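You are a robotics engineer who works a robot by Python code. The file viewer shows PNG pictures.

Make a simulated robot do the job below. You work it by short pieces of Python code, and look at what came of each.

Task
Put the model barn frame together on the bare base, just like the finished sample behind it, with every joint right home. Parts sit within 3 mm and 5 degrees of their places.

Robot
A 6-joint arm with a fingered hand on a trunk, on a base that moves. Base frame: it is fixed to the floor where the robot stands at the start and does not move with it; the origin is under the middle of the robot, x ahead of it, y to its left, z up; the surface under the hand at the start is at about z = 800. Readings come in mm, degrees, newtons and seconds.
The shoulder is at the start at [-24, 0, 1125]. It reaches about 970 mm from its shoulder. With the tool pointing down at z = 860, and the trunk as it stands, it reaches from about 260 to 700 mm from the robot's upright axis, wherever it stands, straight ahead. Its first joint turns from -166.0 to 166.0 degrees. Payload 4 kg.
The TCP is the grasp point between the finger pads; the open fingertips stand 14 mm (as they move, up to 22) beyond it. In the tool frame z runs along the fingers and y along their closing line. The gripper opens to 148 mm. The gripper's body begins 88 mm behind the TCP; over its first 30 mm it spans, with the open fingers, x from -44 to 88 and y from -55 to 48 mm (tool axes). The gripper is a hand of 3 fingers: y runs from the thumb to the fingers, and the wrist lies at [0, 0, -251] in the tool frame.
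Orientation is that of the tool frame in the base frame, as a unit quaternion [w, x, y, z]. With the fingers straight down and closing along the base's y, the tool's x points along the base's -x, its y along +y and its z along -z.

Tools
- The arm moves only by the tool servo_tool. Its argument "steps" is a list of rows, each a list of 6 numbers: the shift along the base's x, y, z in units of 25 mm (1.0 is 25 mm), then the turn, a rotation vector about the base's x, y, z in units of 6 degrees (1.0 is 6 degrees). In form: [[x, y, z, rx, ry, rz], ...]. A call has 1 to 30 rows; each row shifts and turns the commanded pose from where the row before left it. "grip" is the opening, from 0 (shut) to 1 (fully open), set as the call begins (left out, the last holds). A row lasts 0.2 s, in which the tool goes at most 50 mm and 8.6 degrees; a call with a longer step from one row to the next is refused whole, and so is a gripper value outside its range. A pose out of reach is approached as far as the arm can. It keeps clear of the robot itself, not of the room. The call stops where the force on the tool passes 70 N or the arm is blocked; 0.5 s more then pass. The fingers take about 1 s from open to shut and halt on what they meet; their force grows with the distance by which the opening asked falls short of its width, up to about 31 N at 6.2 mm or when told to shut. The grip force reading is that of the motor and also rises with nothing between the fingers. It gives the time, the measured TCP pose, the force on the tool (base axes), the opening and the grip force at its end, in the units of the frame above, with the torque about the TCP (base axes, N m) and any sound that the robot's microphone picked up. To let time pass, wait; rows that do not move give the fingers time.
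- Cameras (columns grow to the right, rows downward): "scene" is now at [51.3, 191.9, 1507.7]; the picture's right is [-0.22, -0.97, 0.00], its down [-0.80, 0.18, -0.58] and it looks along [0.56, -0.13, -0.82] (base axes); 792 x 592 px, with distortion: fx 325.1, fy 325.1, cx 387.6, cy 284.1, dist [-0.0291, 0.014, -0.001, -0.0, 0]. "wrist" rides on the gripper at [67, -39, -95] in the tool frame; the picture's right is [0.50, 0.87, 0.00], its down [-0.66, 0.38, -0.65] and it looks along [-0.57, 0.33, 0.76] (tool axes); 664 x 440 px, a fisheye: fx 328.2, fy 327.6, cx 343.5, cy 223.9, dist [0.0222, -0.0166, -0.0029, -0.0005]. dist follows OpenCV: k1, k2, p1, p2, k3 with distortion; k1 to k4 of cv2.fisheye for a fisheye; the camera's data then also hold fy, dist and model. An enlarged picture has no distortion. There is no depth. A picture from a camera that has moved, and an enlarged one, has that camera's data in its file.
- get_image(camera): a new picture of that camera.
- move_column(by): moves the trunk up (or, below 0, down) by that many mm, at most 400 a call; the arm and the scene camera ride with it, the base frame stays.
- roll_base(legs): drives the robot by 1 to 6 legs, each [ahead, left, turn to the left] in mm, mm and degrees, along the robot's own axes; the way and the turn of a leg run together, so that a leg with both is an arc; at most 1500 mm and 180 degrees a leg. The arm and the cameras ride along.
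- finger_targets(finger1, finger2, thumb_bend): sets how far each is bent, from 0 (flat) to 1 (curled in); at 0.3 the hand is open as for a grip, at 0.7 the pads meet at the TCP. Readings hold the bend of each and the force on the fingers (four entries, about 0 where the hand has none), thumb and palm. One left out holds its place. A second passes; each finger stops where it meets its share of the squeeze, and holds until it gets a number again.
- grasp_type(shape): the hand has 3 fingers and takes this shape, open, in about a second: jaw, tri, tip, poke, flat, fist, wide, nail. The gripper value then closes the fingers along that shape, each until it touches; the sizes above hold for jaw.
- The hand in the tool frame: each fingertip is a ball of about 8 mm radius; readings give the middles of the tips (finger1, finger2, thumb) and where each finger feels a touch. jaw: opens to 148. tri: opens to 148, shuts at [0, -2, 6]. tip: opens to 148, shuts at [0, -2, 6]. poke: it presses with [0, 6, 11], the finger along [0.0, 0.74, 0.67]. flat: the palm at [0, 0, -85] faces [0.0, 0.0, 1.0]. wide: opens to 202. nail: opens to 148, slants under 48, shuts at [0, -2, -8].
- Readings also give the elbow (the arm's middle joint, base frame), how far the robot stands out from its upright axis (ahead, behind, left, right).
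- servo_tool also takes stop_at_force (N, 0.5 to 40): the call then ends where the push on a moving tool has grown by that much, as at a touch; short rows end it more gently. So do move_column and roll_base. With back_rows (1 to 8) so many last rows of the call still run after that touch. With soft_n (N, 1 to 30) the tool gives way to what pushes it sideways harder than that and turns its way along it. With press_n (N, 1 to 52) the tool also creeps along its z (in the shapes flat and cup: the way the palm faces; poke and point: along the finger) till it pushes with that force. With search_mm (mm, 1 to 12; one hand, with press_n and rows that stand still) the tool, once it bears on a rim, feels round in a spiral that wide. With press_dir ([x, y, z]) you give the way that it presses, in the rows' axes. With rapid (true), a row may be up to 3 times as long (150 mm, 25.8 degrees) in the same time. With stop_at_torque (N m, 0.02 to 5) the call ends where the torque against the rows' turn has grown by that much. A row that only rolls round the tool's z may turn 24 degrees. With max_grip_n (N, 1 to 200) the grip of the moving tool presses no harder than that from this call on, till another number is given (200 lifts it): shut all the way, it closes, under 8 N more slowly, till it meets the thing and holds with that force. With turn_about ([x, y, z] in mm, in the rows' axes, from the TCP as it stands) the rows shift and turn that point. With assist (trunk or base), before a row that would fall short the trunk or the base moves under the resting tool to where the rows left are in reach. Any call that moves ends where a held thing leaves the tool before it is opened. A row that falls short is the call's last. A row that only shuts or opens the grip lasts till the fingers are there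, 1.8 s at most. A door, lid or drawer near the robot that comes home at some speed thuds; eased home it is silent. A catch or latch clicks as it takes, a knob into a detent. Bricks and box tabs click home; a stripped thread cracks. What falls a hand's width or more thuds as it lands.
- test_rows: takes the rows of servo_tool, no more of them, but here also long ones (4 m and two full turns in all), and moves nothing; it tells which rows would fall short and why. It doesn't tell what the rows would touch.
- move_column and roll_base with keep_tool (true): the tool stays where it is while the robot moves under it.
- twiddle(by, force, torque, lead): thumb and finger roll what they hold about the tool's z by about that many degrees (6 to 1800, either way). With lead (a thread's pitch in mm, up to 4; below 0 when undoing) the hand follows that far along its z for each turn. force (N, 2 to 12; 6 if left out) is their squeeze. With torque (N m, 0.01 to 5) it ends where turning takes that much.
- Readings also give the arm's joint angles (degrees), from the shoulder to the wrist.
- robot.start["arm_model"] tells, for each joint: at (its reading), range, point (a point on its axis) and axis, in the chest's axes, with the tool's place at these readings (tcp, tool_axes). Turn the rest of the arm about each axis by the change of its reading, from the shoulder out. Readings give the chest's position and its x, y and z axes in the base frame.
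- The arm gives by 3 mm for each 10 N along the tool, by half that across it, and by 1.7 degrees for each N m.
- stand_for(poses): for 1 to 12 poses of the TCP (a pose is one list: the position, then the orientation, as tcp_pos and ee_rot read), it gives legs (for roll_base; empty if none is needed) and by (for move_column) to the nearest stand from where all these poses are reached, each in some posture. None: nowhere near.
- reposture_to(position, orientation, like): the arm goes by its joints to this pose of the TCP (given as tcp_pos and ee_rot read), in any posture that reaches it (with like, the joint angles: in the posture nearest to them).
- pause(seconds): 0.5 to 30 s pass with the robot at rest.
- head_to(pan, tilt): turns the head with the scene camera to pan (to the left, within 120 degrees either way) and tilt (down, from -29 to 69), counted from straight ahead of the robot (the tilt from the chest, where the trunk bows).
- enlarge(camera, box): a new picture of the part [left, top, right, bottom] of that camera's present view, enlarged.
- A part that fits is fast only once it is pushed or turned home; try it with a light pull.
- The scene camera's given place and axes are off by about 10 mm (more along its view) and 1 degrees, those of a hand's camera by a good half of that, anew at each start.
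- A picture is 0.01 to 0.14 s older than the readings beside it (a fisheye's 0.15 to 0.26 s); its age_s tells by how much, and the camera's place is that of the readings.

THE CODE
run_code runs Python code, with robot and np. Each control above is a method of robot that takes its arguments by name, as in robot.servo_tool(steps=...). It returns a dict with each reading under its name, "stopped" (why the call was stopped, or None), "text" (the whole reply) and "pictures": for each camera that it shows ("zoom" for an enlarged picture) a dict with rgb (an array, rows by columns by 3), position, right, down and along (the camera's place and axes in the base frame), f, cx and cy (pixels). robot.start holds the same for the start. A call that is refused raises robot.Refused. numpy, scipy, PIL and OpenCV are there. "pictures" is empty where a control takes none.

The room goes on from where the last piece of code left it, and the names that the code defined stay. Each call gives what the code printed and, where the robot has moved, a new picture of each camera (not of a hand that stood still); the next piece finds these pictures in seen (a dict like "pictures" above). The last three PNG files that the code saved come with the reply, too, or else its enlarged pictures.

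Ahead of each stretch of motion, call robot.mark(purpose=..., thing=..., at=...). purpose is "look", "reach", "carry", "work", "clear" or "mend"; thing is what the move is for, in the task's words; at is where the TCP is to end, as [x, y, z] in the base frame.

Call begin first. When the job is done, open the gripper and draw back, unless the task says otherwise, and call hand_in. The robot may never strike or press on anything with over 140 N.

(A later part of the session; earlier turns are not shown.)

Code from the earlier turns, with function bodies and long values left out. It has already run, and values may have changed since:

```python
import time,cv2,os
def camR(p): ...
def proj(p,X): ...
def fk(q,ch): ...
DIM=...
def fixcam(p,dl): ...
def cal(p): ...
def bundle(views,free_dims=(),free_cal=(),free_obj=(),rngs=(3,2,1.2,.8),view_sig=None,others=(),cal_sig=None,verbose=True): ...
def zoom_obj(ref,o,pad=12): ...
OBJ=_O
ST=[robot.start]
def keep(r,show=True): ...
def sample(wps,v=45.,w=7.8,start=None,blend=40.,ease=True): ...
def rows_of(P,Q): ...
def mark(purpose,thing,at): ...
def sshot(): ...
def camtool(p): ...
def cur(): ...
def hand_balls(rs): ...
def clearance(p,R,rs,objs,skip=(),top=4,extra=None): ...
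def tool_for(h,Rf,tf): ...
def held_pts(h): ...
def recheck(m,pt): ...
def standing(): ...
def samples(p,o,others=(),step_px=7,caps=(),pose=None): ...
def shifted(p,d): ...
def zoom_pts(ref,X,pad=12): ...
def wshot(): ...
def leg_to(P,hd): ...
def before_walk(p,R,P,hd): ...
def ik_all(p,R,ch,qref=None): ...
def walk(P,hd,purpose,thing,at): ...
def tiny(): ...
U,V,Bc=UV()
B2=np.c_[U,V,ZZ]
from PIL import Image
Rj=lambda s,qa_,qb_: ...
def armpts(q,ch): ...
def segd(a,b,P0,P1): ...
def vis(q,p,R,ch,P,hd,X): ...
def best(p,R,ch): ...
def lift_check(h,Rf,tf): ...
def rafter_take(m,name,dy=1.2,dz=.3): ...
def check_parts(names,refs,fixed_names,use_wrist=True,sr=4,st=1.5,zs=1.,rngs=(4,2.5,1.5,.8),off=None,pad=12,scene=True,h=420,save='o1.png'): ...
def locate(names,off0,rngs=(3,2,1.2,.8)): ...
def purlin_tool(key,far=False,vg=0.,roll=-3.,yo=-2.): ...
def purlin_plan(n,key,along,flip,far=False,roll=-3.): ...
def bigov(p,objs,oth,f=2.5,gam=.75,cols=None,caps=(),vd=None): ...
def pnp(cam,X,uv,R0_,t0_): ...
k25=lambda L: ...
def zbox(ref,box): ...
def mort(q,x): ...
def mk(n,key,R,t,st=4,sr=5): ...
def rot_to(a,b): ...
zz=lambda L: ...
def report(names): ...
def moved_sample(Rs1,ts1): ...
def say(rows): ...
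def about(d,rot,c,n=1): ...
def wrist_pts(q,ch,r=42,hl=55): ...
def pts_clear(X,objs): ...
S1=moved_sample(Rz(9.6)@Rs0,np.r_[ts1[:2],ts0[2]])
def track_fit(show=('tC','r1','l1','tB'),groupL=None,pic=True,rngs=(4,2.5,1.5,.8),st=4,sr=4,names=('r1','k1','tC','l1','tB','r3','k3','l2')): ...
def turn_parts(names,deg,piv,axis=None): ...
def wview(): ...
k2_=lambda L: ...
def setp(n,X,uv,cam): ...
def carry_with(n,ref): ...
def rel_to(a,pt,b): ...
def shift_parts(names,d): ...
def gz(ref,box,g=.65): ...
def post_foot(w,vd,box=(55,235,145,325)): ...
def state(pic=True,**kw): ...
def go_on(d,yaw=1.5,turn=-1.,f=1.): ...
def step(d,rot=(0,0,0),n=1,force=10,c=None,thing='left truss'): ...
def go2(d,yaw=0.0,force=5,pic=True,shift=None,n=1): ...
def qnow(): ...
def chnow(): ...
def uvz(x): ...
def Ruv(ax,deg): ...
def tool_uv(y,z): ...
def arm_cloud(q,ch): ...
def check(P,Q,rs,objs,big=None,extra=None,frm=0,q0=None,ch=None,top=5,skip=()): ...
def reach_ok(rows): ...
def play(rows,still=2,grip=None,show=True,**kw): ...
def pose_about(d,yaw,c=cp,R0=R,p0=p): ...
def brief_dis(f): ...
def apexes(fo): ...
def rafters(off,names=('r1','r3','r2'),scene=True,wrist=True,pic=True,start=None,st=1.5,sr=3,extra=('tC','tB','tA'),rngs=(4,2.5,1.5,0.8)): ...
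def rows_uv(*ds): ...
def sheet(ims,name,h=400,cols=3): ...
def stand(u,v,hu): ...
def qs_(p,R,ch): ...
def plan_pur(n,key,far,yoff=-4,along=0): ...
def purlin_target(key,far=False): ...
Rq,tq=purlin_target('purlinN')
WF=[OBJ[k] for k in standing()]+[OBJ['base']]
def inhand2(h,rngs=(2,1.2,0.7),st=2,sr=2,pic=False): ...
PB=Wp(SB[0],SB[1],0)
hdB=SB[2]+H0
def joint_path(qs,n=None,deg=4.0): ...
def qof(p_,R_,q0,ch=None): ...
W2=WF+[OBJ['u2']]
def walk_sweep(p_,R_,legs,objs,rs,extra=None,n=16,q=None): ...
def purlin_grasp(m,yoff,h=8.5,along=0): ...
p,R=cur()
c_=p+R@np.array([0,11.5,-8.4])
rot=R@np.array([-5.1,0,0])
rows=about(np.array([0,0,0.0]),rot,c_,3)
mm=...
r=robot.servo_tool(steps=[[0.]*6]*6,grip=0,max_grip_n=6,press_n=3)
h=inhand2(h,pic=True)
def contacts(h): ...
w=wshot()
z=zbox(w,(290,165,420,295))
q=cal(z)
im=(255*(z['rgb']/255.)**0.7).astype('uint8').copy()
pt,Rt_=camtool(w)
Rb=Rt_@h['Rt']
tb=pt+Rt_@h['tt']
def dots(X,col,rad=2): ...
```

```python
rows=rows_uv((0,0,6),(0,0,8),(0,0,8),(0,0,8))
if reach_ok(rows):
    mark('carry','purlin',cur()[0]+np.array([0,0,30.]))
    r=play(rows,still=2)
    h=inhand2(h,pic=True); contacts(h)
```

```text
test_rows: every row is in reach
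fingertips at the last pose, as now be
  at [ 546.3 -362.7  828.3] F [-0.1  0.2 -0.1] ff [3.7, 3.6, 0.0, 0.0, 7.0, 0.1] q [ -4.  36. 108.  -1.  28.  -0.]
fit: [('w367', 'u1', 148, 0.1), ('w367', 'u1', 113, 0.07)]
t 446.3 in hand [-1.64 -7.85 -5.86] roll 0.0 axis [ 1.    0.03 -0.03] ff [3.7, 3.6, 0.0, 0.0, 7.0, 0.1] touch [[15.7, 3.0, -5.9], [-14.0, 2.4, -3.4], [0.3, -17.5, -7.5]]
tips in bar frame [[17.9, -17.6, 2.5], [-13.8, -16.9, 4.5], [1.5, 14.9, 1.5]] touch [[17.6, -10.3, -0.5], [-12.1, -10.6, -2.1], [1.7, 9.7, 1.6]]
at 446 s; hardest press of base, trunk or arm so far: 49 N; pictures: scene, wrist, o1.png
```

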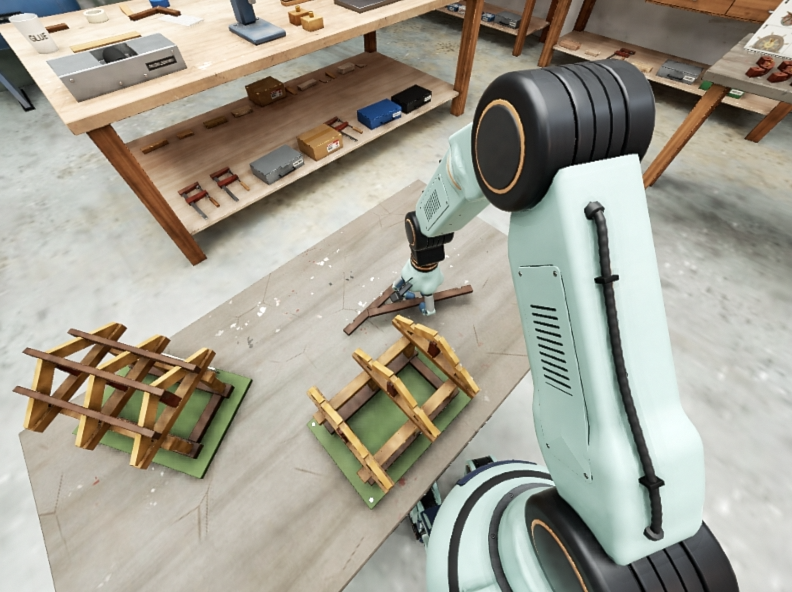

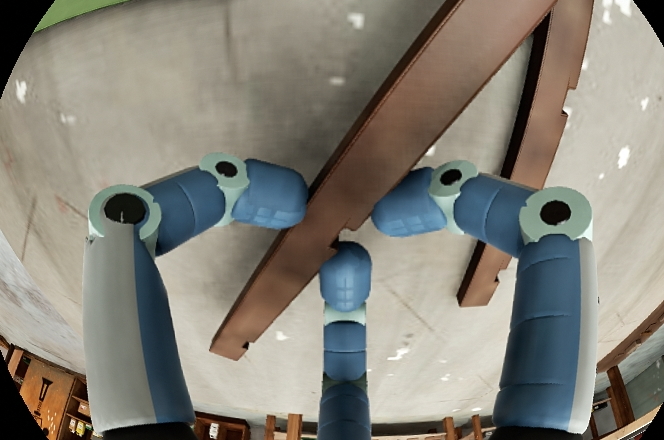

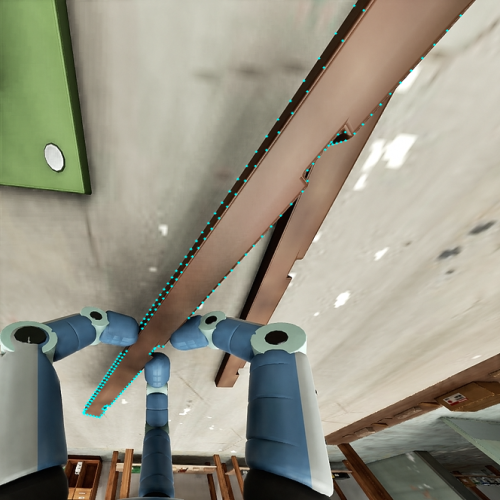

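```python
pp,Rp=tool_for(h,Rq,tq); print('place',uvz(pp),(B2.T@Rp).round(2).tolist())
phB=pp+B2@np.array([-14,0,80.])
pa,Ra=before_walk(phB,Rp,PB,hdB); print('pre-walk',uvz(pa),qs_(pa,Ra,chnow()))
p,R=cur(); ch=chnow()
q_a=[q for q,m_ in ik_all(pa,Ra,ch) if q[5]>0][0]
p1=p+B2@np.array([12,-25,45.]); q1=qof(p1,R,qnow())
qsj=joint_path([q1,q_a],deg=12)[1:]; n_=len(qsj)
wps=[(p1,R)]
for i,q in enumerate(qsj):
    s_=(i+1)/n_
    pos=p1+(pa-p1)*np.array([s_,s_,1-(1-s_)**1.5])+B2@np.array([35,-75,0.])*np.sin(np.pi*s_)**0.8
    wps.append((pos,fk(q,ch)[1]))
for w_ in wps: print(uvz(w_[0]),end=' ')
print()
XH=held_pts(h)
P,Q=sample(wps,v=36,w=7.0,blend=30)
c=check(P,Q,25,W2,big=W2[:-1],extra=XH,frm=0)
rows=rows_of(P,Q); ok=reach_ok(rows)
print([ (i,int(P[i][2])) for i in range(len(P))])
dmin,_=walk_sweep(pa,Ra,[leg_to(PB,hdB)],W2+S1,25,XH,q=q_a)
tiny()
```

```text
place [ 353.9 -138.8  965.5] [[0.03, 0.0, 1.0], [-1.0, -0.03, 0.03], [0.03, -1.0, -0.0]]
pre-walk [ 484.8 -430.8 1045.5] [([39, 35, 133, -78, -93, -174], -2), ([39, 35, 133, 102, 93, 6], 14)]
[ 558.3 -387.7  873.3] [ 564.9 -424.3  901.2] [ 566.5 -450.   927.4] [ 565.  -468.9  951.8] [ 560.2 -481.   974.2] [ 552.  -485.7  994.5] [ 540.5 -483.3 1012.4] [ 525.7 -473.9 1027.5] [ 507.8 -457.8 1039.1] [ 484.8 -430.8 1045.5] 
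n 27 ikerr 0.00 q end [ 39.  35. 133. 102.  93.   6.] min [-3. 34. 64. -1. 28. -3.] max [ 39.  50. 133. 102.  93.  28.] maxstep 8.6
 hand [('table', (13.1, 'f1tip', 0)), ('tA', (22.4, 'cam', 0)), ('u2', (22.9, 'held', 0)), ('r2', (27.8, 'cam', 0)), ('l1', (47.3, 'cam', 0))]
 arm [('r2', (119.6, 0)), ('tA', (184.6, 26))]
 test_rows: every row is in reach
fingertips at the last pose, as now be
[(0, 828), (1, 842), (2, 866), (3, 884), (4, 894), (5, 905), (6, 915), (7, 924), (8, 934), (9, 943), (10, 952), (11, 961), (12, 970), (13, 978), (14, 986), (15, 994), (16, 1001), (17, 1008), (18, 1015), (19, 1021), (20, 1026), (21, 1031), (22, 1036), (23, 1040), (24, 1043), (25, 1044), (26, 1045)]
 sweep [('r2', (7.7, 'f2d', 8)), ('k2', (26.4, 'f2d', 8)), ('r3', (30.9, 'f2d', 14)), ('k3', (49.8, 'f2tip', 14))] end [ 30. 175. -38.]
at 446 s; hardest press of base, trunk or arm so far: 49 N; pictures: scene, wrist, o1.png
```

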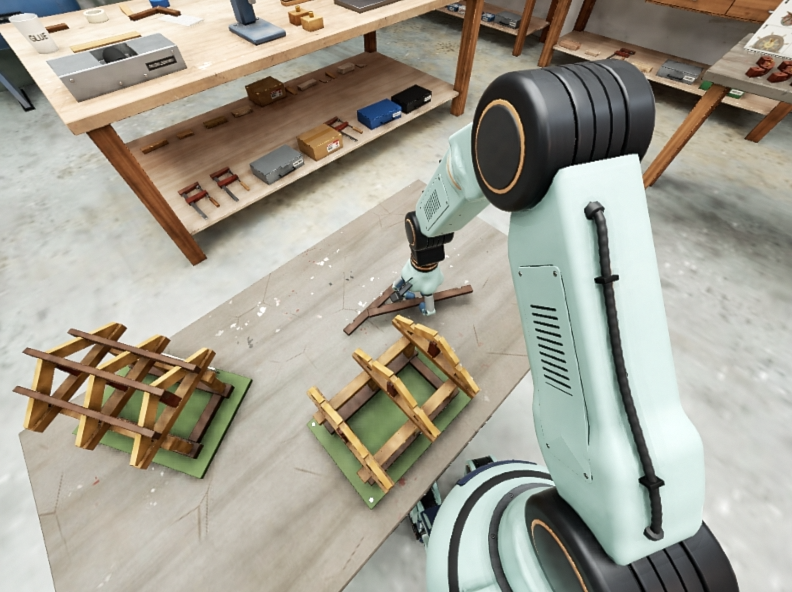

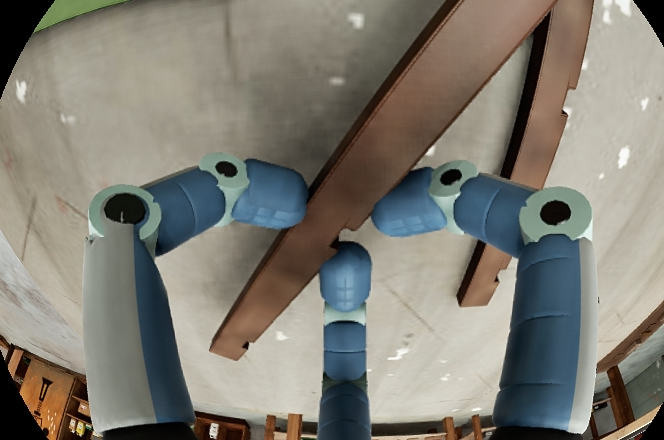

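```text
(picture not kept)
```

```python
_hand_balls=hand_balls
def hand_balls(rs):
    if isinstance(rs,dict):
        T=np.array(rs['tips'],float)
        r3=[np.hypot(t[0],t[1])+2 for t in T]
        nm,C,rad=_hand_balls([x+13 for x in r3]); C=C.copy(); rad=rad.copy()
        for j,i0 in enumerate((0,16,32)):
            t=T[j].copy(); t[:2]*=r3[j]/(r3[j]-2); J=C[i0+3]
            for k in range(4): C[i0+k]=t+(J-t)*k/3
        return nm,C,rad
    return _hand_balls(rs)
def nail(): return dict(tips=ST[0]['fingertips'])
NL=nail()
print(clearance(pp,Rp,NL,WF,top=6))
phB=pp+B2@np.array([-14,0,95.])
pa,Ra=before_walk(phB,Rp,PB,hdB)
q_a=[q for q,m_ in ik_all(pa,Ra,ch) if q[5]>0][0]
qsj=joint_path([q1,q_a],deg=12)[1:]; n_=len(qsj)
wps=[(p1,R)]
for i,q in enumerate(qsj):
    s_=(i+1)/n_
    wps.append((p1+(pa-p1)*np.array([s_,s_,1-(1-s_)**1.4])+B2@np.array([30,-65,0.])*np.sin(np.pi*s_)**0.8,fk(q,ch)[1]))
P,Q=sample(wps,v=36,w=7.0,blend=30)
c=check(P,Q,NL,W2,big=W2[:-1],extra=XH,frm=0)
rows=rows_of(P,Q); ok=reach_ok(rows)
dmin,_=walk_sweep(pa,Ra,[leg_to(PB,hdB)],W2+S1,NL,XH,q=q_a)
if ok and c['hand']>10:
    mark('carry','purlin',pp)
    r=play(rows[:7],still=2)
    h1=inhand2(h); contacts(h1)
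tiny()
```

```text
[('r3', (2.8, 'thtip')), ('tB', (8.9, 'f2d')), ('l2', (9.2, 'f2m')), ('pE', (15.7, 'f2d')), ('tA', (34.0, 'f1m')), ('r2', (38.9, 'f1m'))]
n 27 ikerr 0.00 q end [ 39.  32. 133. 102.  93.   8.] min [-3. 32. 69. -1. 28. -3.] max [ 39.  47. 133. 102.  93.  27.] maxstep 8.3
 hand [('tA', (22.4, 'cam', 0)), ('u2', (22.9, 'held', 0)), ('table', (24.5, 'held', 0)), ('r2', (27.8, 'cam', 0)), ('l1', (47.3, 'cam', 0))]
 arm [('r2', (119.6, 0)), ('tA', (191.2, 26))]
 test_rows: every row is in reach
fingertips at the last pose, as now be
 sweep [('r2', (15.8, 'f2d', 8)), ('k2', (36.6, 'f2d', 8)), ('r3', (39.6, 'f2d', 13)), ('k3', (59.0, 'f2d', 13))] end [ 30. 175. -38.]
  at [ 562.5 -443.2  927.1] F [ 0.3 -0.1 -0. ] ff [3.6, 3.6, 0.0, 0.0, 7.0, 0.0] q [10. 42. 79. 16. 70.  4.]
fit: [('w368', 'u1', 142, 0.06), ('w368', 'u1', 115, 0.05)]
t 448.3 in hand [-1.65 -7.83 -6.08] roll 0.5 axis [ 1.    0.02 -0.04] ff [3.6, 3.6, 0.0, 0.0, 7.0, 0.0] touch [[15.3, 2.7, -7.2], [-14.2, 2.8, -5.2], [0.2, -16.4, -9.2]]
tips in bar frame [[17.9, -17.7, 2.3], [-13.8, -16.7, 4.4], [1.2, 14.5, 3.0]] touch [[17.2, -10.1, 0.6], [-12.3, -10.9, -0.4], [1.7, 8.6, 3.0]]
at 448 s; hardest press of base, trunk or arm so far: 49 N; pictures: scene, wrist, o1.png
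```

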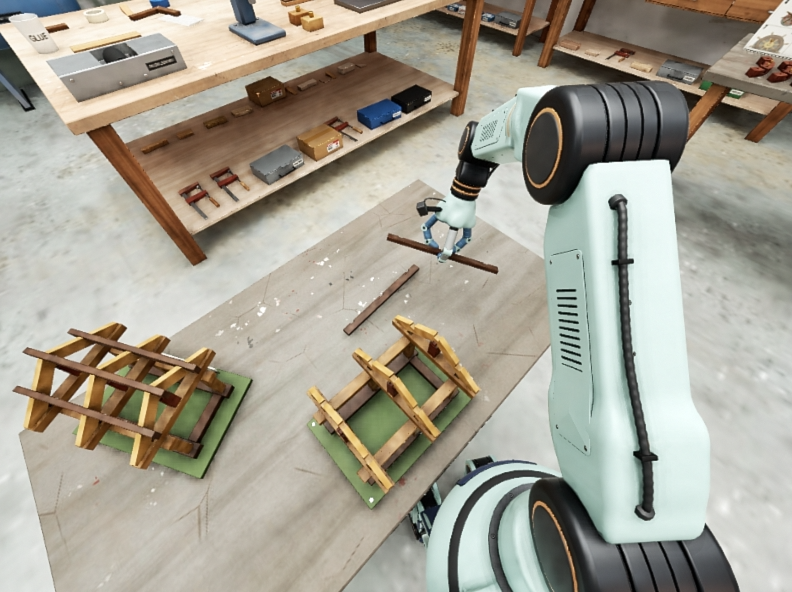

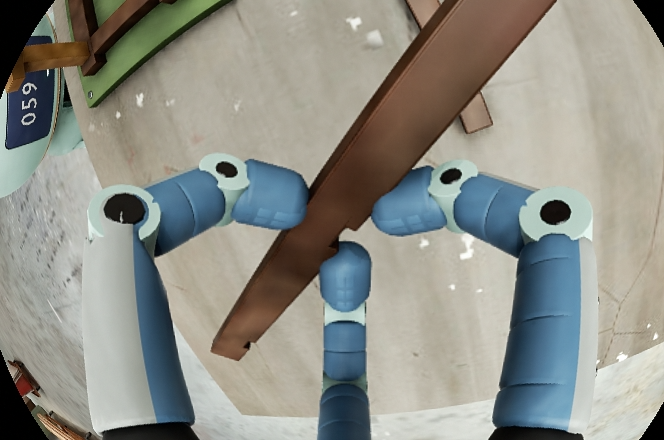

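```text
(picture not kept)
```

```python
if reach_ok(rows[7:]):
    r=play(rows[7:],still=2)
    h1=inhand2(h1); contacts(h1)
tiny()
```

```text
test_rows: every row is in reach
fingertips at the last pose, as now be
  at [ 482.6 -433.2 1061.8] F [-0.3 -0.5 -0.3] ff [3.7, 3.5, 0.1, 0.1, 6.7, 0.0] q [ 39.  32. 134. 102.  93.   8.]
fit: [('w369', 'u1', 144, 0.07), ('w369', 'u1', 111, 0.04)]
t 452.5 in hand [-1.69 -7.85 -6.  ] roll 2.3 axis [ 1.    0.02 -0.04] ff [3.7, 3.5, 0.1, 0.1, 6.7, 0.0] touch [[15.8, 4.0, -7.6], [-15.4, 2.8, -5.6], [-0.1, -16.9, -8.6]]
tips in bar frame [[17.9, -17.7, 3.0], [-13.8, -16.6, 5.1], [1.3, 14.6, 2.6]] touch [[17.8, -11.4, 1.4], [-13.5, -10.9, 0.5], [1.5, 9.2, 2.2]]
at 453 s; hardest press of base, trunk or arm so far: 49 N; pictures: scene, wrist, o1.png
```

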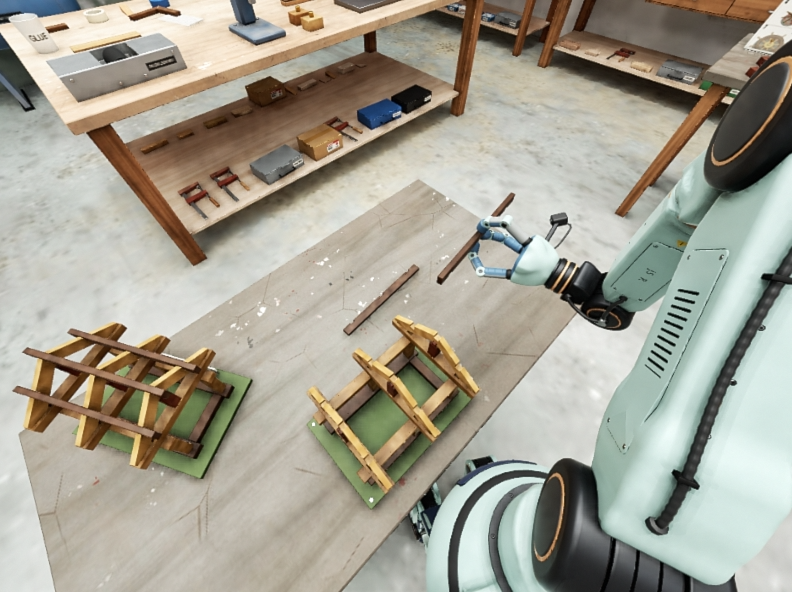

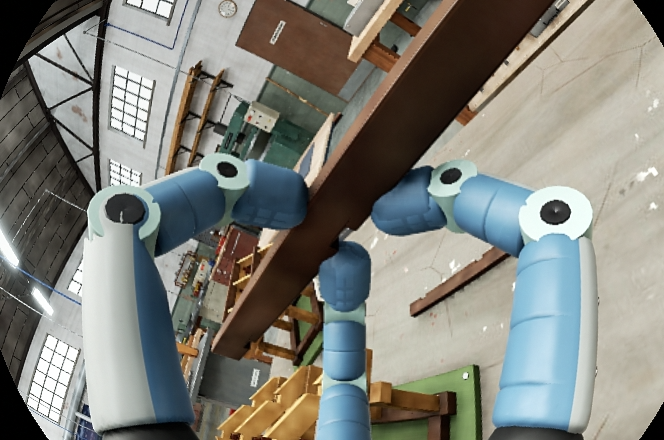

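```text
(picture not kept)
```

```python
h=h1
p,R=cur()
dmin,_=walk_sweep(p,R,[leg_to(PB,hdB)],W2+S1,nail(),held_pts(h),q=qnow())
if dmin>12:
    r=walk(PB,hdB,'carry','purlin',phB)
    print([l for l in r['text'].split('\n') if any(w_ in l for w_ in('leant','heard','bump'))])
    print(uvz(cur()[0]))
    h=inhand2(h)
tiny()
```

```text
sweep [('r2', (18.1, 'f2d', 8)), ('k2', (38.5, 'f2d', 8)), ('r3', (42.8, 'f2d', 13)), ('k3', (62.2, 'f2d', 13))] end [ 30. 175. -38.]
stand (u,v) [ 39. 172.] heading -20.9 stopped None t 455.4
[]
[ 346.8 -144.3 1060.3]
fit: [('w370', 'u1', 145, 0.06), ('w370', 'u1', 115, 0.04)]
t 455.4 in hand [-1.7  -7.86 -6.03] roll 2.3 axis [ 1.    0.02 -0.04] ff [3.5, 3.6, 0.1, 0.0, 6.6, 0.0] touch [[14.7, 2.6, -7.7], [-14.7, 2.9, -6.8], [-0.3, -16.6, -9.2]]
at 455 s; hardest press of base, trunk or arm so far: 49 N; pictures: scene, wrist, o1.png
```

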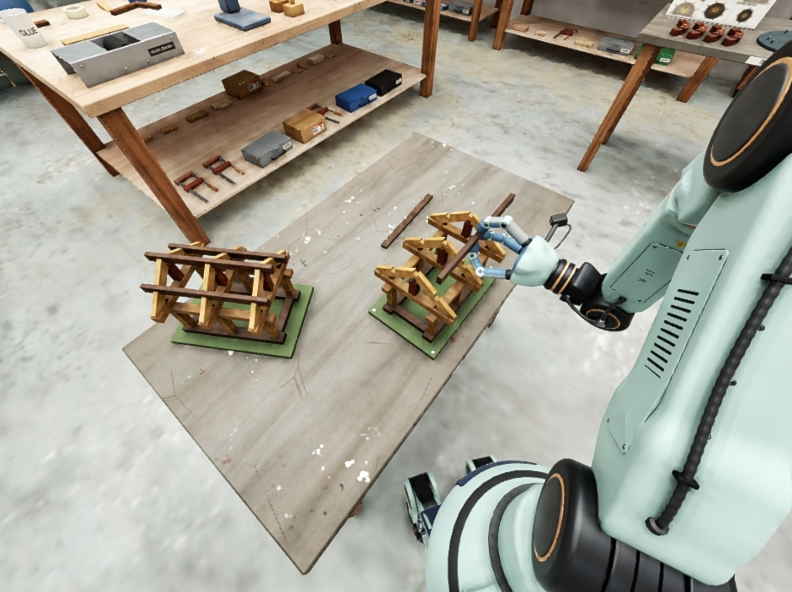

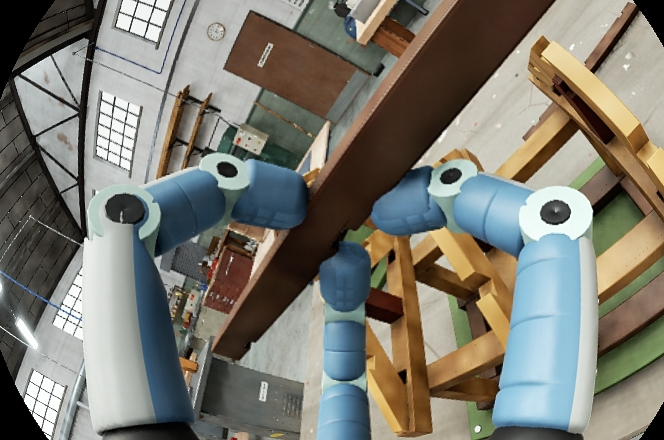

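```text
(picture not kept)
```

```python
NOTCH={'purlinN':(-54.97,28.89),'purlinF':(54.97,28.89),'purlinC':(0.0,63.91)}
def seat_pts(key,RF):
    x,y=NOTCH[key]; out=[]
    for k in ('r1','r3','r2'):
        o=RF[k]; sg=np.sign(o['R'][:,0]@U)
        out.append(o['t']+o['R']@np.array([x*sg,y,0.]))
    return np.array(out)
def notch_pts(o):
    sg=np.sign(o['R'][:,0]@V)
    return np.array([o['t']+o['R']@np.array([sg*x,-DIM['uw']/2+DIM['ud'],0.]) for x in (DIM['pitch'],0,-DIM['pitch'])])
OFFW=[np.zeros(3)]
def draw(z,vd,objs,oth,gam=0.7,rad=8):
    q=fixcam(cal(z),vd); im=(255*(z['rgb']/255.)**gam).astype('uint8').copy()
    for b in objs:
        col=(0,255,255) if b['kind']=='purlin' else (255,0,255) if b['kind']=='rafter' else (255,255,0)
        for u in samples(q,b,oth,step_px=8,caps=z['caps'])[2]:
            cv2.circle(im,(int(round(u[0]*8)),int(round(u[1]*8))),rad,col,-1,cv2.LINE_AA,3)
    return im
def pur_measure(h,key,scene=True,rngs=(2.5,1.5,0.9,0.6),pic=True,reg=(5,3,2,1.2),placed=(),free_r=True,inh=True,zooms=(0,1,2)):
    if inh: h=inhand2(h)
    w0=wshot(); p0,R0=camtool(w0); w=shifted(w0,OFFW[0])
    RF={}
    for k in ('r1','r3','r2'):
        o=dict(OBJ[k]); o['R']=o['R'].copy(); o['t']=o['t'].copy(); o['c']=[0,0,0]
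        o['prior']=(o['R'].copy(),o['t'].copy(),np.array([0.35,0.35,0.2]),np.full(3,0.35)); RF[k]=o
    fx=[OBJ[k] for k in standing() if k not in RF and OBJ[k]['kind']!='purlin']+[OBJ[k] for k in placed]+[OBJ['base']]
    fxs=[o for o in fx if o['kind'] in('tie','plate','purlin') or o is OBJ['base']]
    b=dict(name=h['name'],kind='purlin',c=[0,0,0]); b['R']=R0@h['Rt']; b['t']=p0+OFFW[0]+R0@h['tt']
    oth=fx+list(RF.values())+[b]
    r=bundle([(w,fxs+list(RF.values()))],rngs=reg,view_sig=(4,0.7),others=oth,verbose=False)
    VD=dict(r['VD']); wc=fixcam(cal(w),VD[w['vid']])
    Rw=camR(wc).T@camR(cal(w)); pw=wc['position']+Rw@(p0+OFFW[0]-cal(w)['position'])
    b['R']=Rw@R0@h['Rt']; b['t']=pw+Rw@R0@h['tt']
    b['prior']=(b['R'].copy(),b['t'].copy(),np.full(3,2.0),np.full(3,2.0))
    S=seat_pts(key,RF); N=notch_pts(b)
    vs=[(w,fxs+list(RF.values())+[b])]; show=[]
    for i in zooms:
        try: z=zoom_pts(w,[S[i],N[i]],32)
        except Exception as e: z=None
        if z is not None: vs.append((z,fxs+list(RF.values())+[b])); show.append(z)
    if scene:
        s=sshot(); zb=zoom_obj(s,OBJ['base'],35)
        r2=bundle([(zb,fxs+list(RF.values()))],rngs=reg,view_sig=(5,0.6),others=oth,verbose=False)
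        VD.update(r2['VD']); vs.append((zb,fxs+list(RF.values())+[b]))
        for i in (0,2):
            z=zoom_pts(s,[S[i],N[i]],70)
            if z is not None: vs.append((z,fxs+list(RF.values())+[b])); show.append(z)
    r=bundle(vs,free_obj=[b]+(list(RF.values()) if free_r else []),rngs=rngs,view_sig=(4,0.7),others=oth,verbose=False,VD0=VD)
    S=seat_pts(key,RF); N=notch_pts(b); E=(N-S)@B2
    wc=fixcam(cal(w),r['VD'][w['vid']]); Rw=camR(wc).T@camR(cal(w)); pw=wc['position']+Rw@(p0+OFFW[0]-cal(w)['position'])
    OFFW[0]=pw-p0
    tilt=np.degrees(np.arcsin(b['R'][:,1]@U))
    print('notch - seat (u,v,z)  L',E[0].round(1),' M',E[1].round(1),' R',E[2].round(1),' top leans +u %.1f'%tilt,' off',uvz(OFFW[0]))
    if pic: sheet([draw(z,r['VD'][z['vid']],[b]+list(RF.values()),oth) for z in show],'o1.png',520,3)
    return dict(h=h,b=b,RF=RF,S=S,N=N,E=E,tilt=tilt,pw=pw,Rw=Rw@R0)
M=pur_measure(h,'purlinN',reg=(9,6,4,2.5,1.5))
```

```text
fit: [('w371', 'u1', 144, 0.06), ('w371', 'u1', 114, 0.04)]
t 455.4 in hand [-1.7  -7.87 -6.04] roll 2.3 axis [ 1.    0.02 -0.04] ff [3.5, 3.6, 0.1, 0.0, 6.6, 0.0] touch [[14.7, 2.6, -7.7], [-14.7, 2.9, -6.8], [-0.3, -16.6, -9.2]]
notch - seat (u,v,z)  L [-7.5 -4.5 90.6]  M [-8.1 -4.6 91.2]  R [-7.9 -5.1 92.2]  top leans +u -1.4  off [-0.7  0.2 -2.7]
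at 455 s; hardest press of base, trunk or arm so far: 49 N; pictures: o1.png
```

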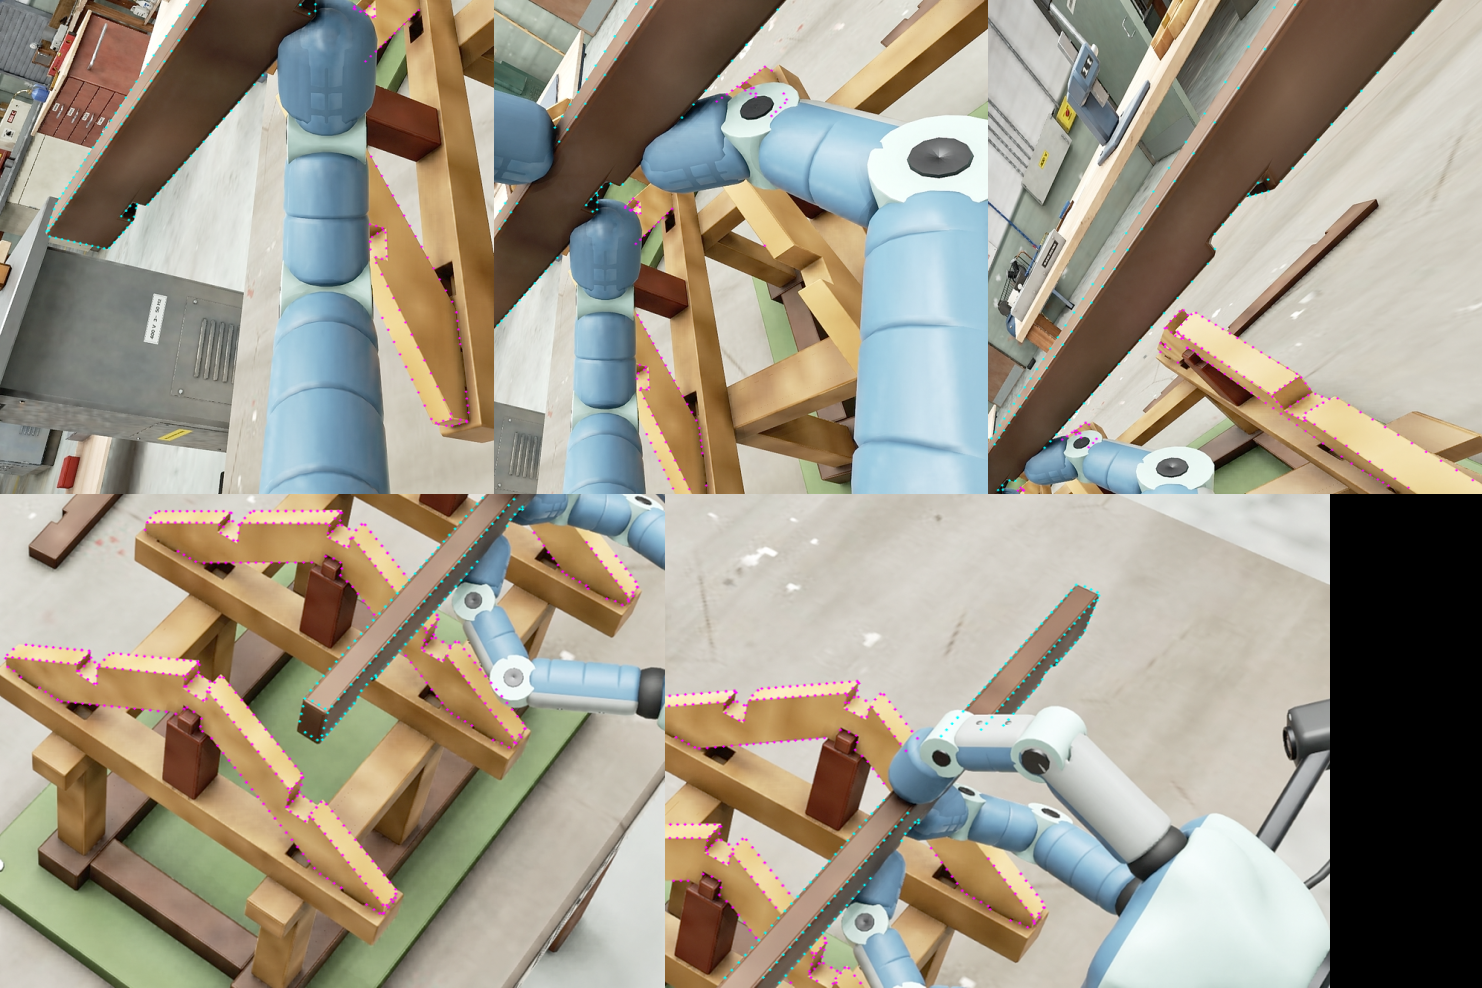

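```python
def pur_corr(M,target,roll=True,rot=True):
    E=M['E']; L=2*DIM['pitch']
    d=np.array(target,float)-np.array([E[:,0].mean(),(E[:,1].max()+E[:,1].min())/2,E[:,2].mean()])
    yaw=np.degrees((E[0,0]-E[2,0])/L); pit=-np.degrees((E[0,2]-E[2,2])/L)
    r_=np.array([pit,-M['tilt'] if roll else 0,yaw])*(1 if rot else 0)
    c=M['N'][1]-OFFW[0]
    return d,r_,c
def pur_move(M,target,n=2,lead=None,still=3,roll=True,rot=True,**kw):
    d,r_,c=pur_corr(M,target,roll,rot); print(' move',d.round(1),'turn',r_.round(2))
    if lead is None: rows=about(B2@d,B2@r_,c,n)
    else:
        rows=about(B2@np.array([d[0],d[1],d[2]*lead]),B2@r_,c,max(1,n//2))+rows_uv(*[(0,0,d[2]*(1-lead)/(n-max(1,n//2)))]*(n-max(1,n//2)))
    if not reach_ok(rows): return None
    return play(rows,still=still,**kw)
mark('carry','purlin',pp)
r=pur_move(M,(-0.5,1.5,30),n=5,lead=0.5)
if r and not r['stopped']: M=pur_measure(M['h'],'purlinN')
```

```text
move [  7.4   6.3 -61.3] turn [0.42 1.37 0.12]
 test_rows: every row is in reach
fingertips at the last pose, as now be
  at [ 355.3 -137.8  999. ] F [-0.1  0.4 -0.4] ff [3.6, 3.6, 0.1, 0.0, 6.8, 0.0] q [ 37.  42. 132. 104.  93.   0.]
fit: [('w374', 'u1', 145, 0.06), ('w374', 'u1', 116, 0.05)]
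t 457.0 in hand [-1.74 -7.87 -6.08] roll 2.3 axis [ 1.    0.02 -0.04] ff [3.6, 3.6, 0.1, 0.0, 6.8, 0.0] touch [[14.9, 3.2, -8.2], [-14.5, 2.0, -6.4], [-0.8, -16.9, -9.1]]
notch - seat (u,v,z)  L [-0.6  2.8 30.1]  M [-1.1  2.9 30.4]  R [-0.7  2.1 30.6]  top leans +u 0.4  off [-2.4  1.1 -2. ]
at 457 s; hardest press of base, trunk or arm so far: 49 N; pictures: scene, wrist, o1.png
```

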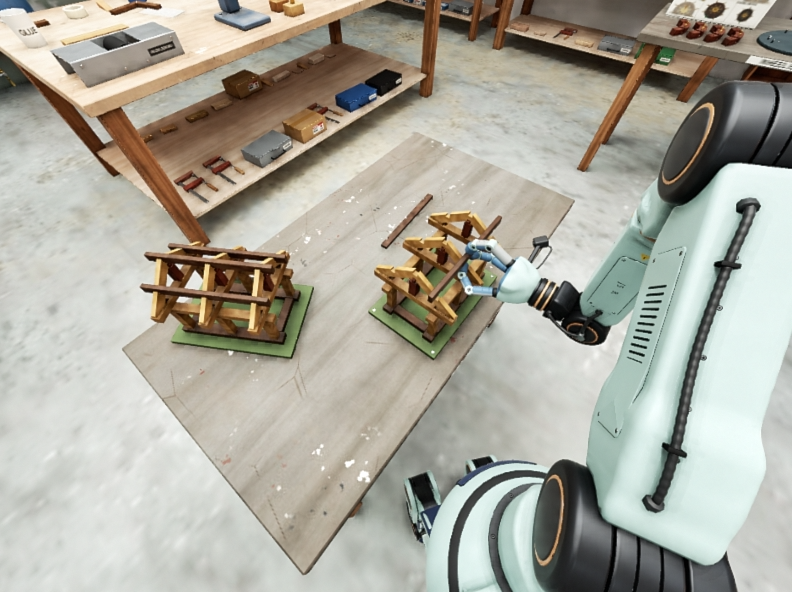

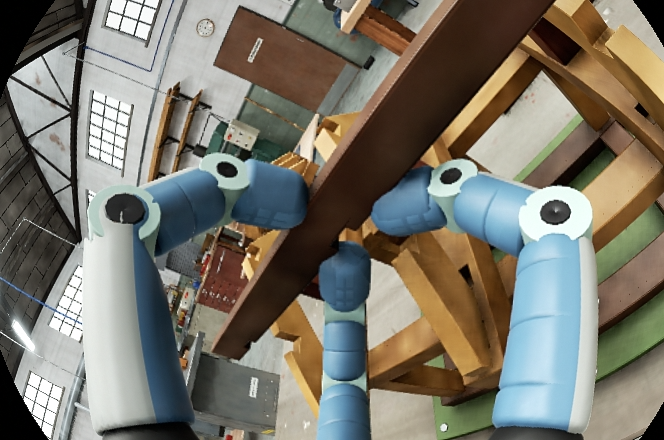

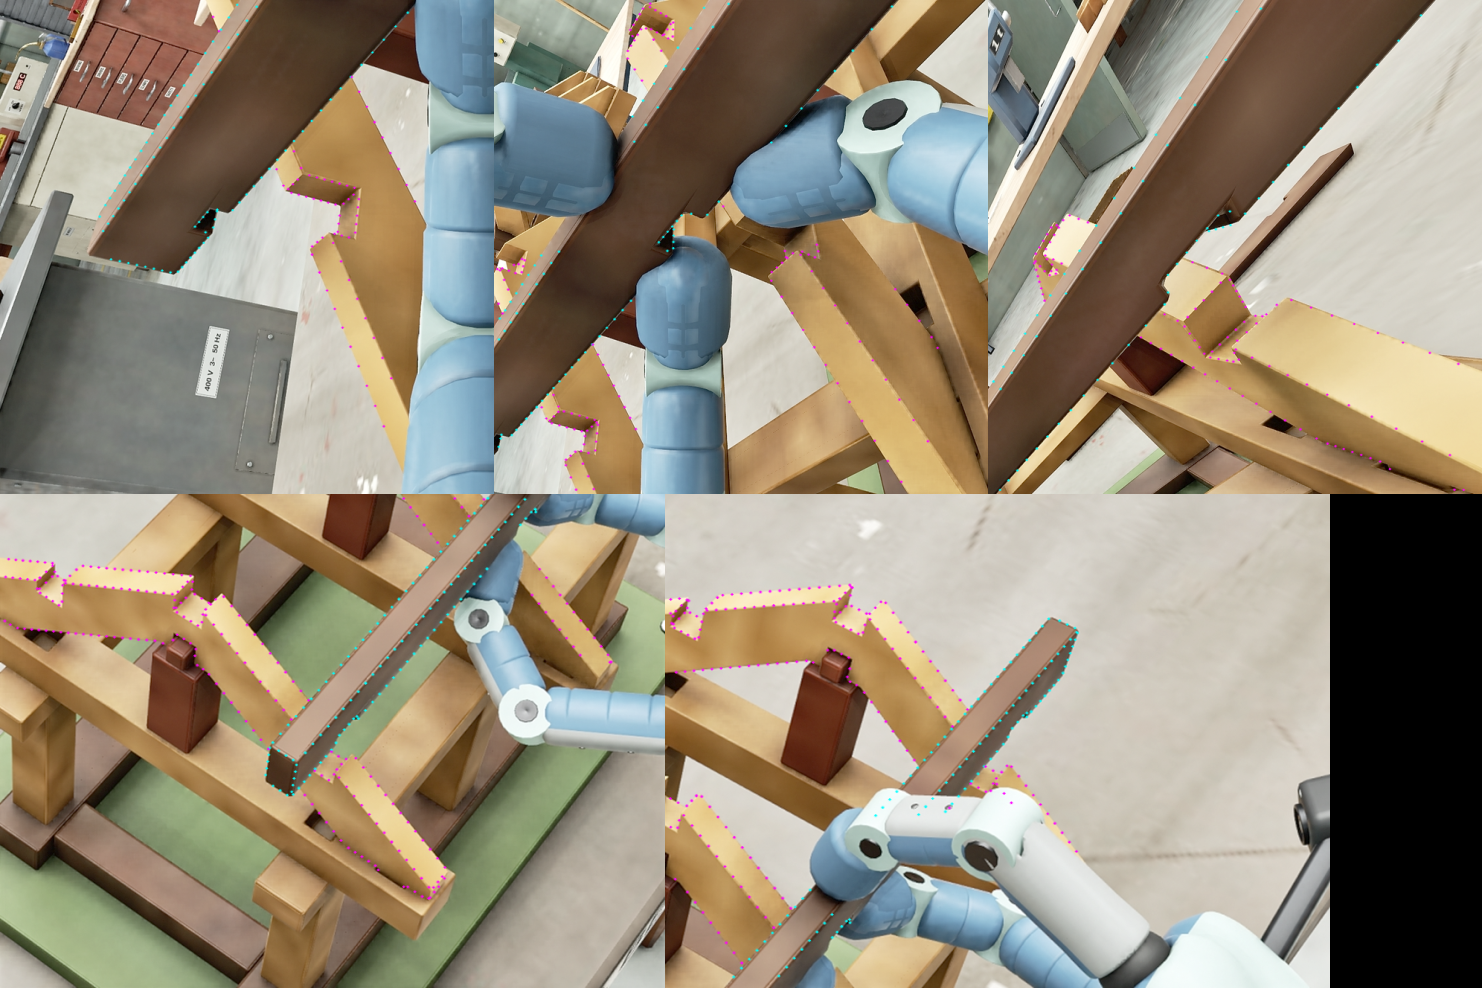

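```python
r=pur_move(M,(-1.0,0.5,12),n=4,lead=0.3,roll=False,rot=False,stop_at_force=2.5)
if r: M=pur_measure(M['h'],'purlinN')
```

```text
move [ -0.2  -2.  -18.3] turn [0. 0. 0.]
 test_rows: every row is in reach
fingertips at the last pose, as now be
  at [ 353.1 -140.8  979.9] F [ 0.  -0.2 -0.1] ff [3.6, 3.6, 0.0, 0.0, 6.7, 0.1] q [ 37.  45. 130. 104.  93.  -1.]
fit: [('w377', 'u1', 145, 0.07), ('w377', 'u1', 114, 0.05)]
t 458.7 in hand [-1.73 -7.92 -6.2 ] roll 2.4 axis [ 1.    0.02 -0.04] ff [3.6, 3.6, 0.0, 0.0, 6.7, 0.1] touch [[15.5, 3.7, -8.0], [-15.5, 3.6, -6.3], [-0.4, -16.5, -8.8]]
notch - seat (u,v,z)  L [-0.6  0.3 11.2]  M [-1.2  0.5 11.6]  R [-0.9 -0.5 11.7]  top leans +u 0.4  off [ 0.1  1.4 -2.4]
at 459 s; hardest press of base, trunk or arm so far: 49 N; pictures: scene, wrist, o1.png
```

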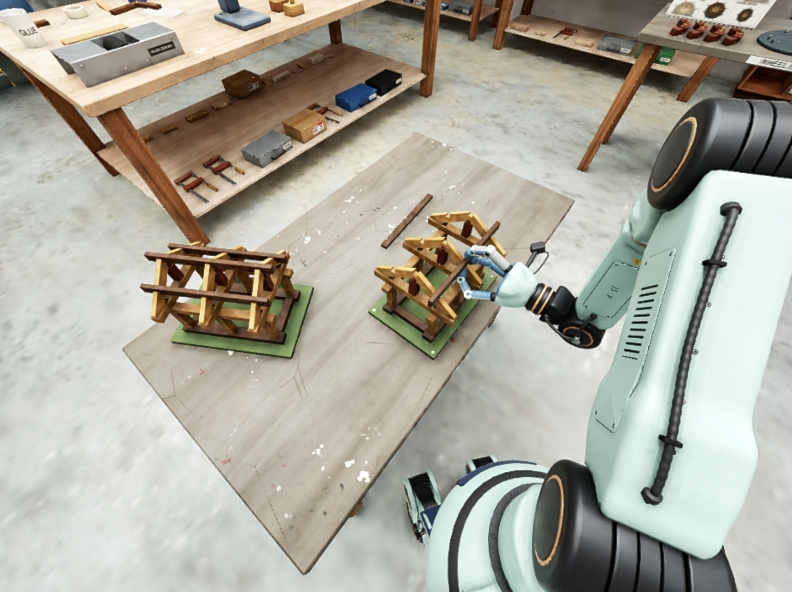

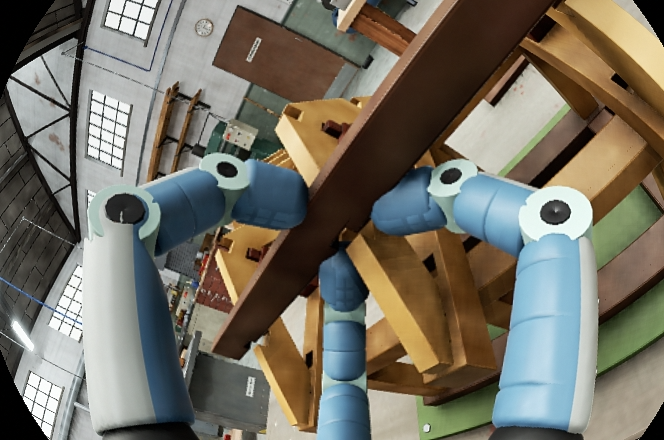

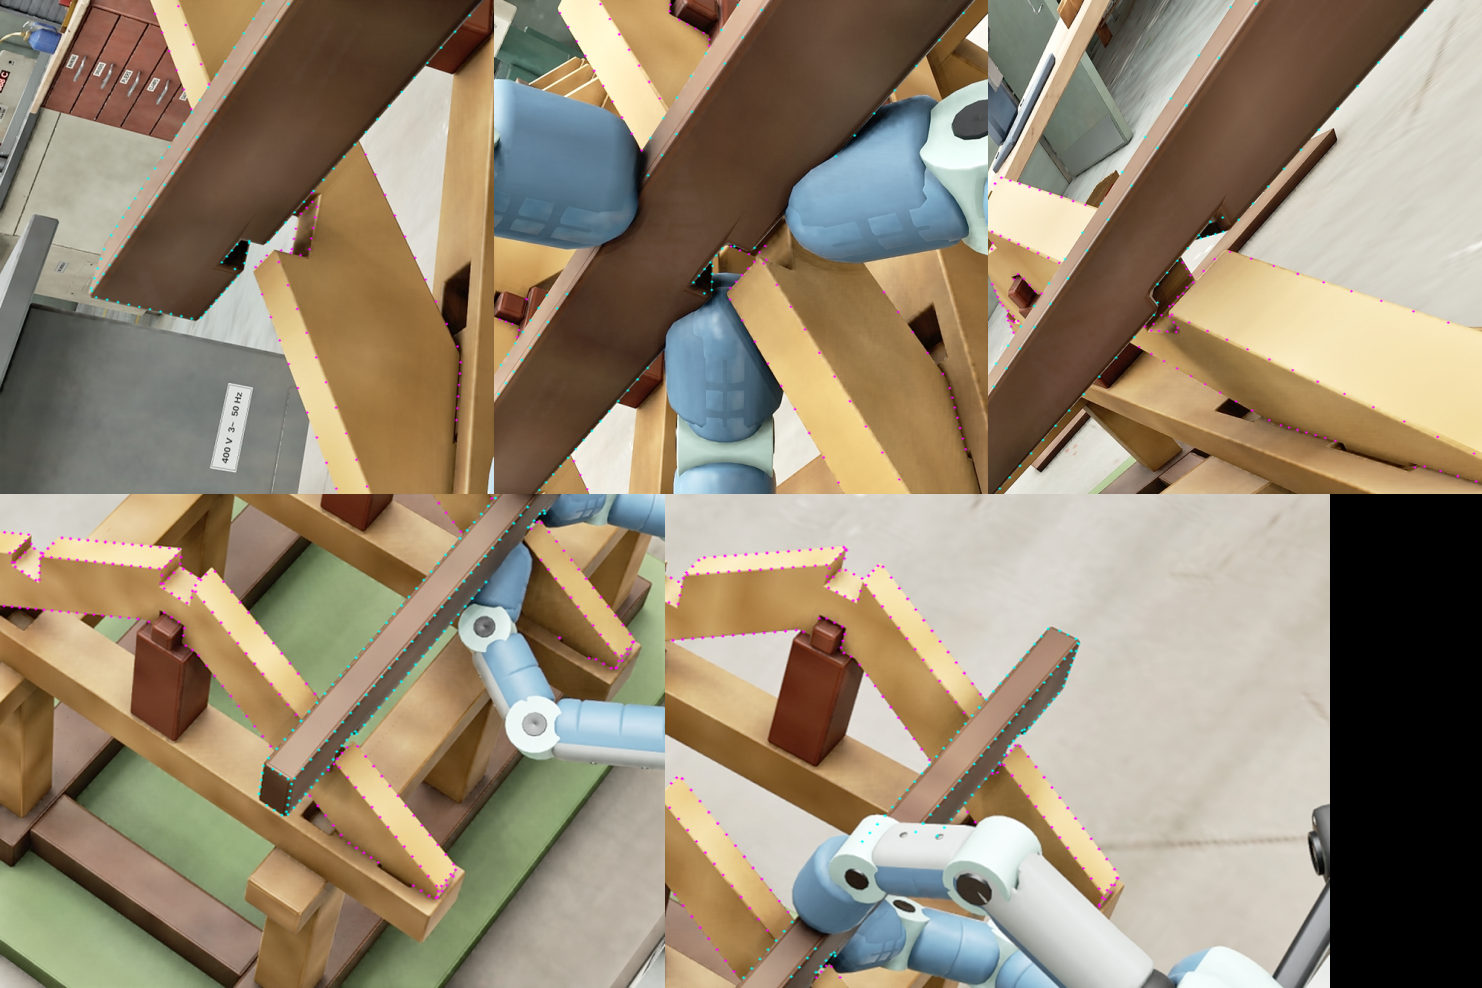

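```python
mark('work','purlin',cur()[0]+np.array([0,0,-11.]))
r=pur_move(M,(0.3,0.0,8.0),n=2,roll=False,rot=False,stop_at_force=2.5)
if r: M=pur_measure(M['h'],'purlinN')
```

```text
move [ 1.2  0.  -3.5] turn [0. 0. 0.]
 test_rows: every row is in reach
fingertips at the last pose, as now be
  at [ 355.5 -140.5  978.1] F [-0.1 -0.2 -0.1] ff [3.8, 3.8, 0.1, 0.0, 7.0, 0.0] q [ 36.  45. 130. 104.  93.  -1.]
fit: [('w380', 'u1', 141, 0.05), ('w380', 'u1', 115, 0.05)]
t 459.9 in hand [-1.51 -7.86 -6.08] roll 2.5 axis [ 1.    0.02 -0.04] ff [3.8, 3.8, 0.1, 0.0, 7.0, 0.0] touch [[14.6, 3.2, -7.9], [-14.9, 3.1, -5.9], [-0.2, -16.9, -9.0]]
notch - seat (u,v,z)  L [0.2 0.5 8.7]  M [0.2 0.7 9.2]  R [ 0.3 -0.2  9.1]  top leans +u 0.2  off [-0.7  1.2 -3.1]
at 460 s; hardest press of base, trunk or arm so far: 49 N; pictures: scene, wrist, o1.png
```

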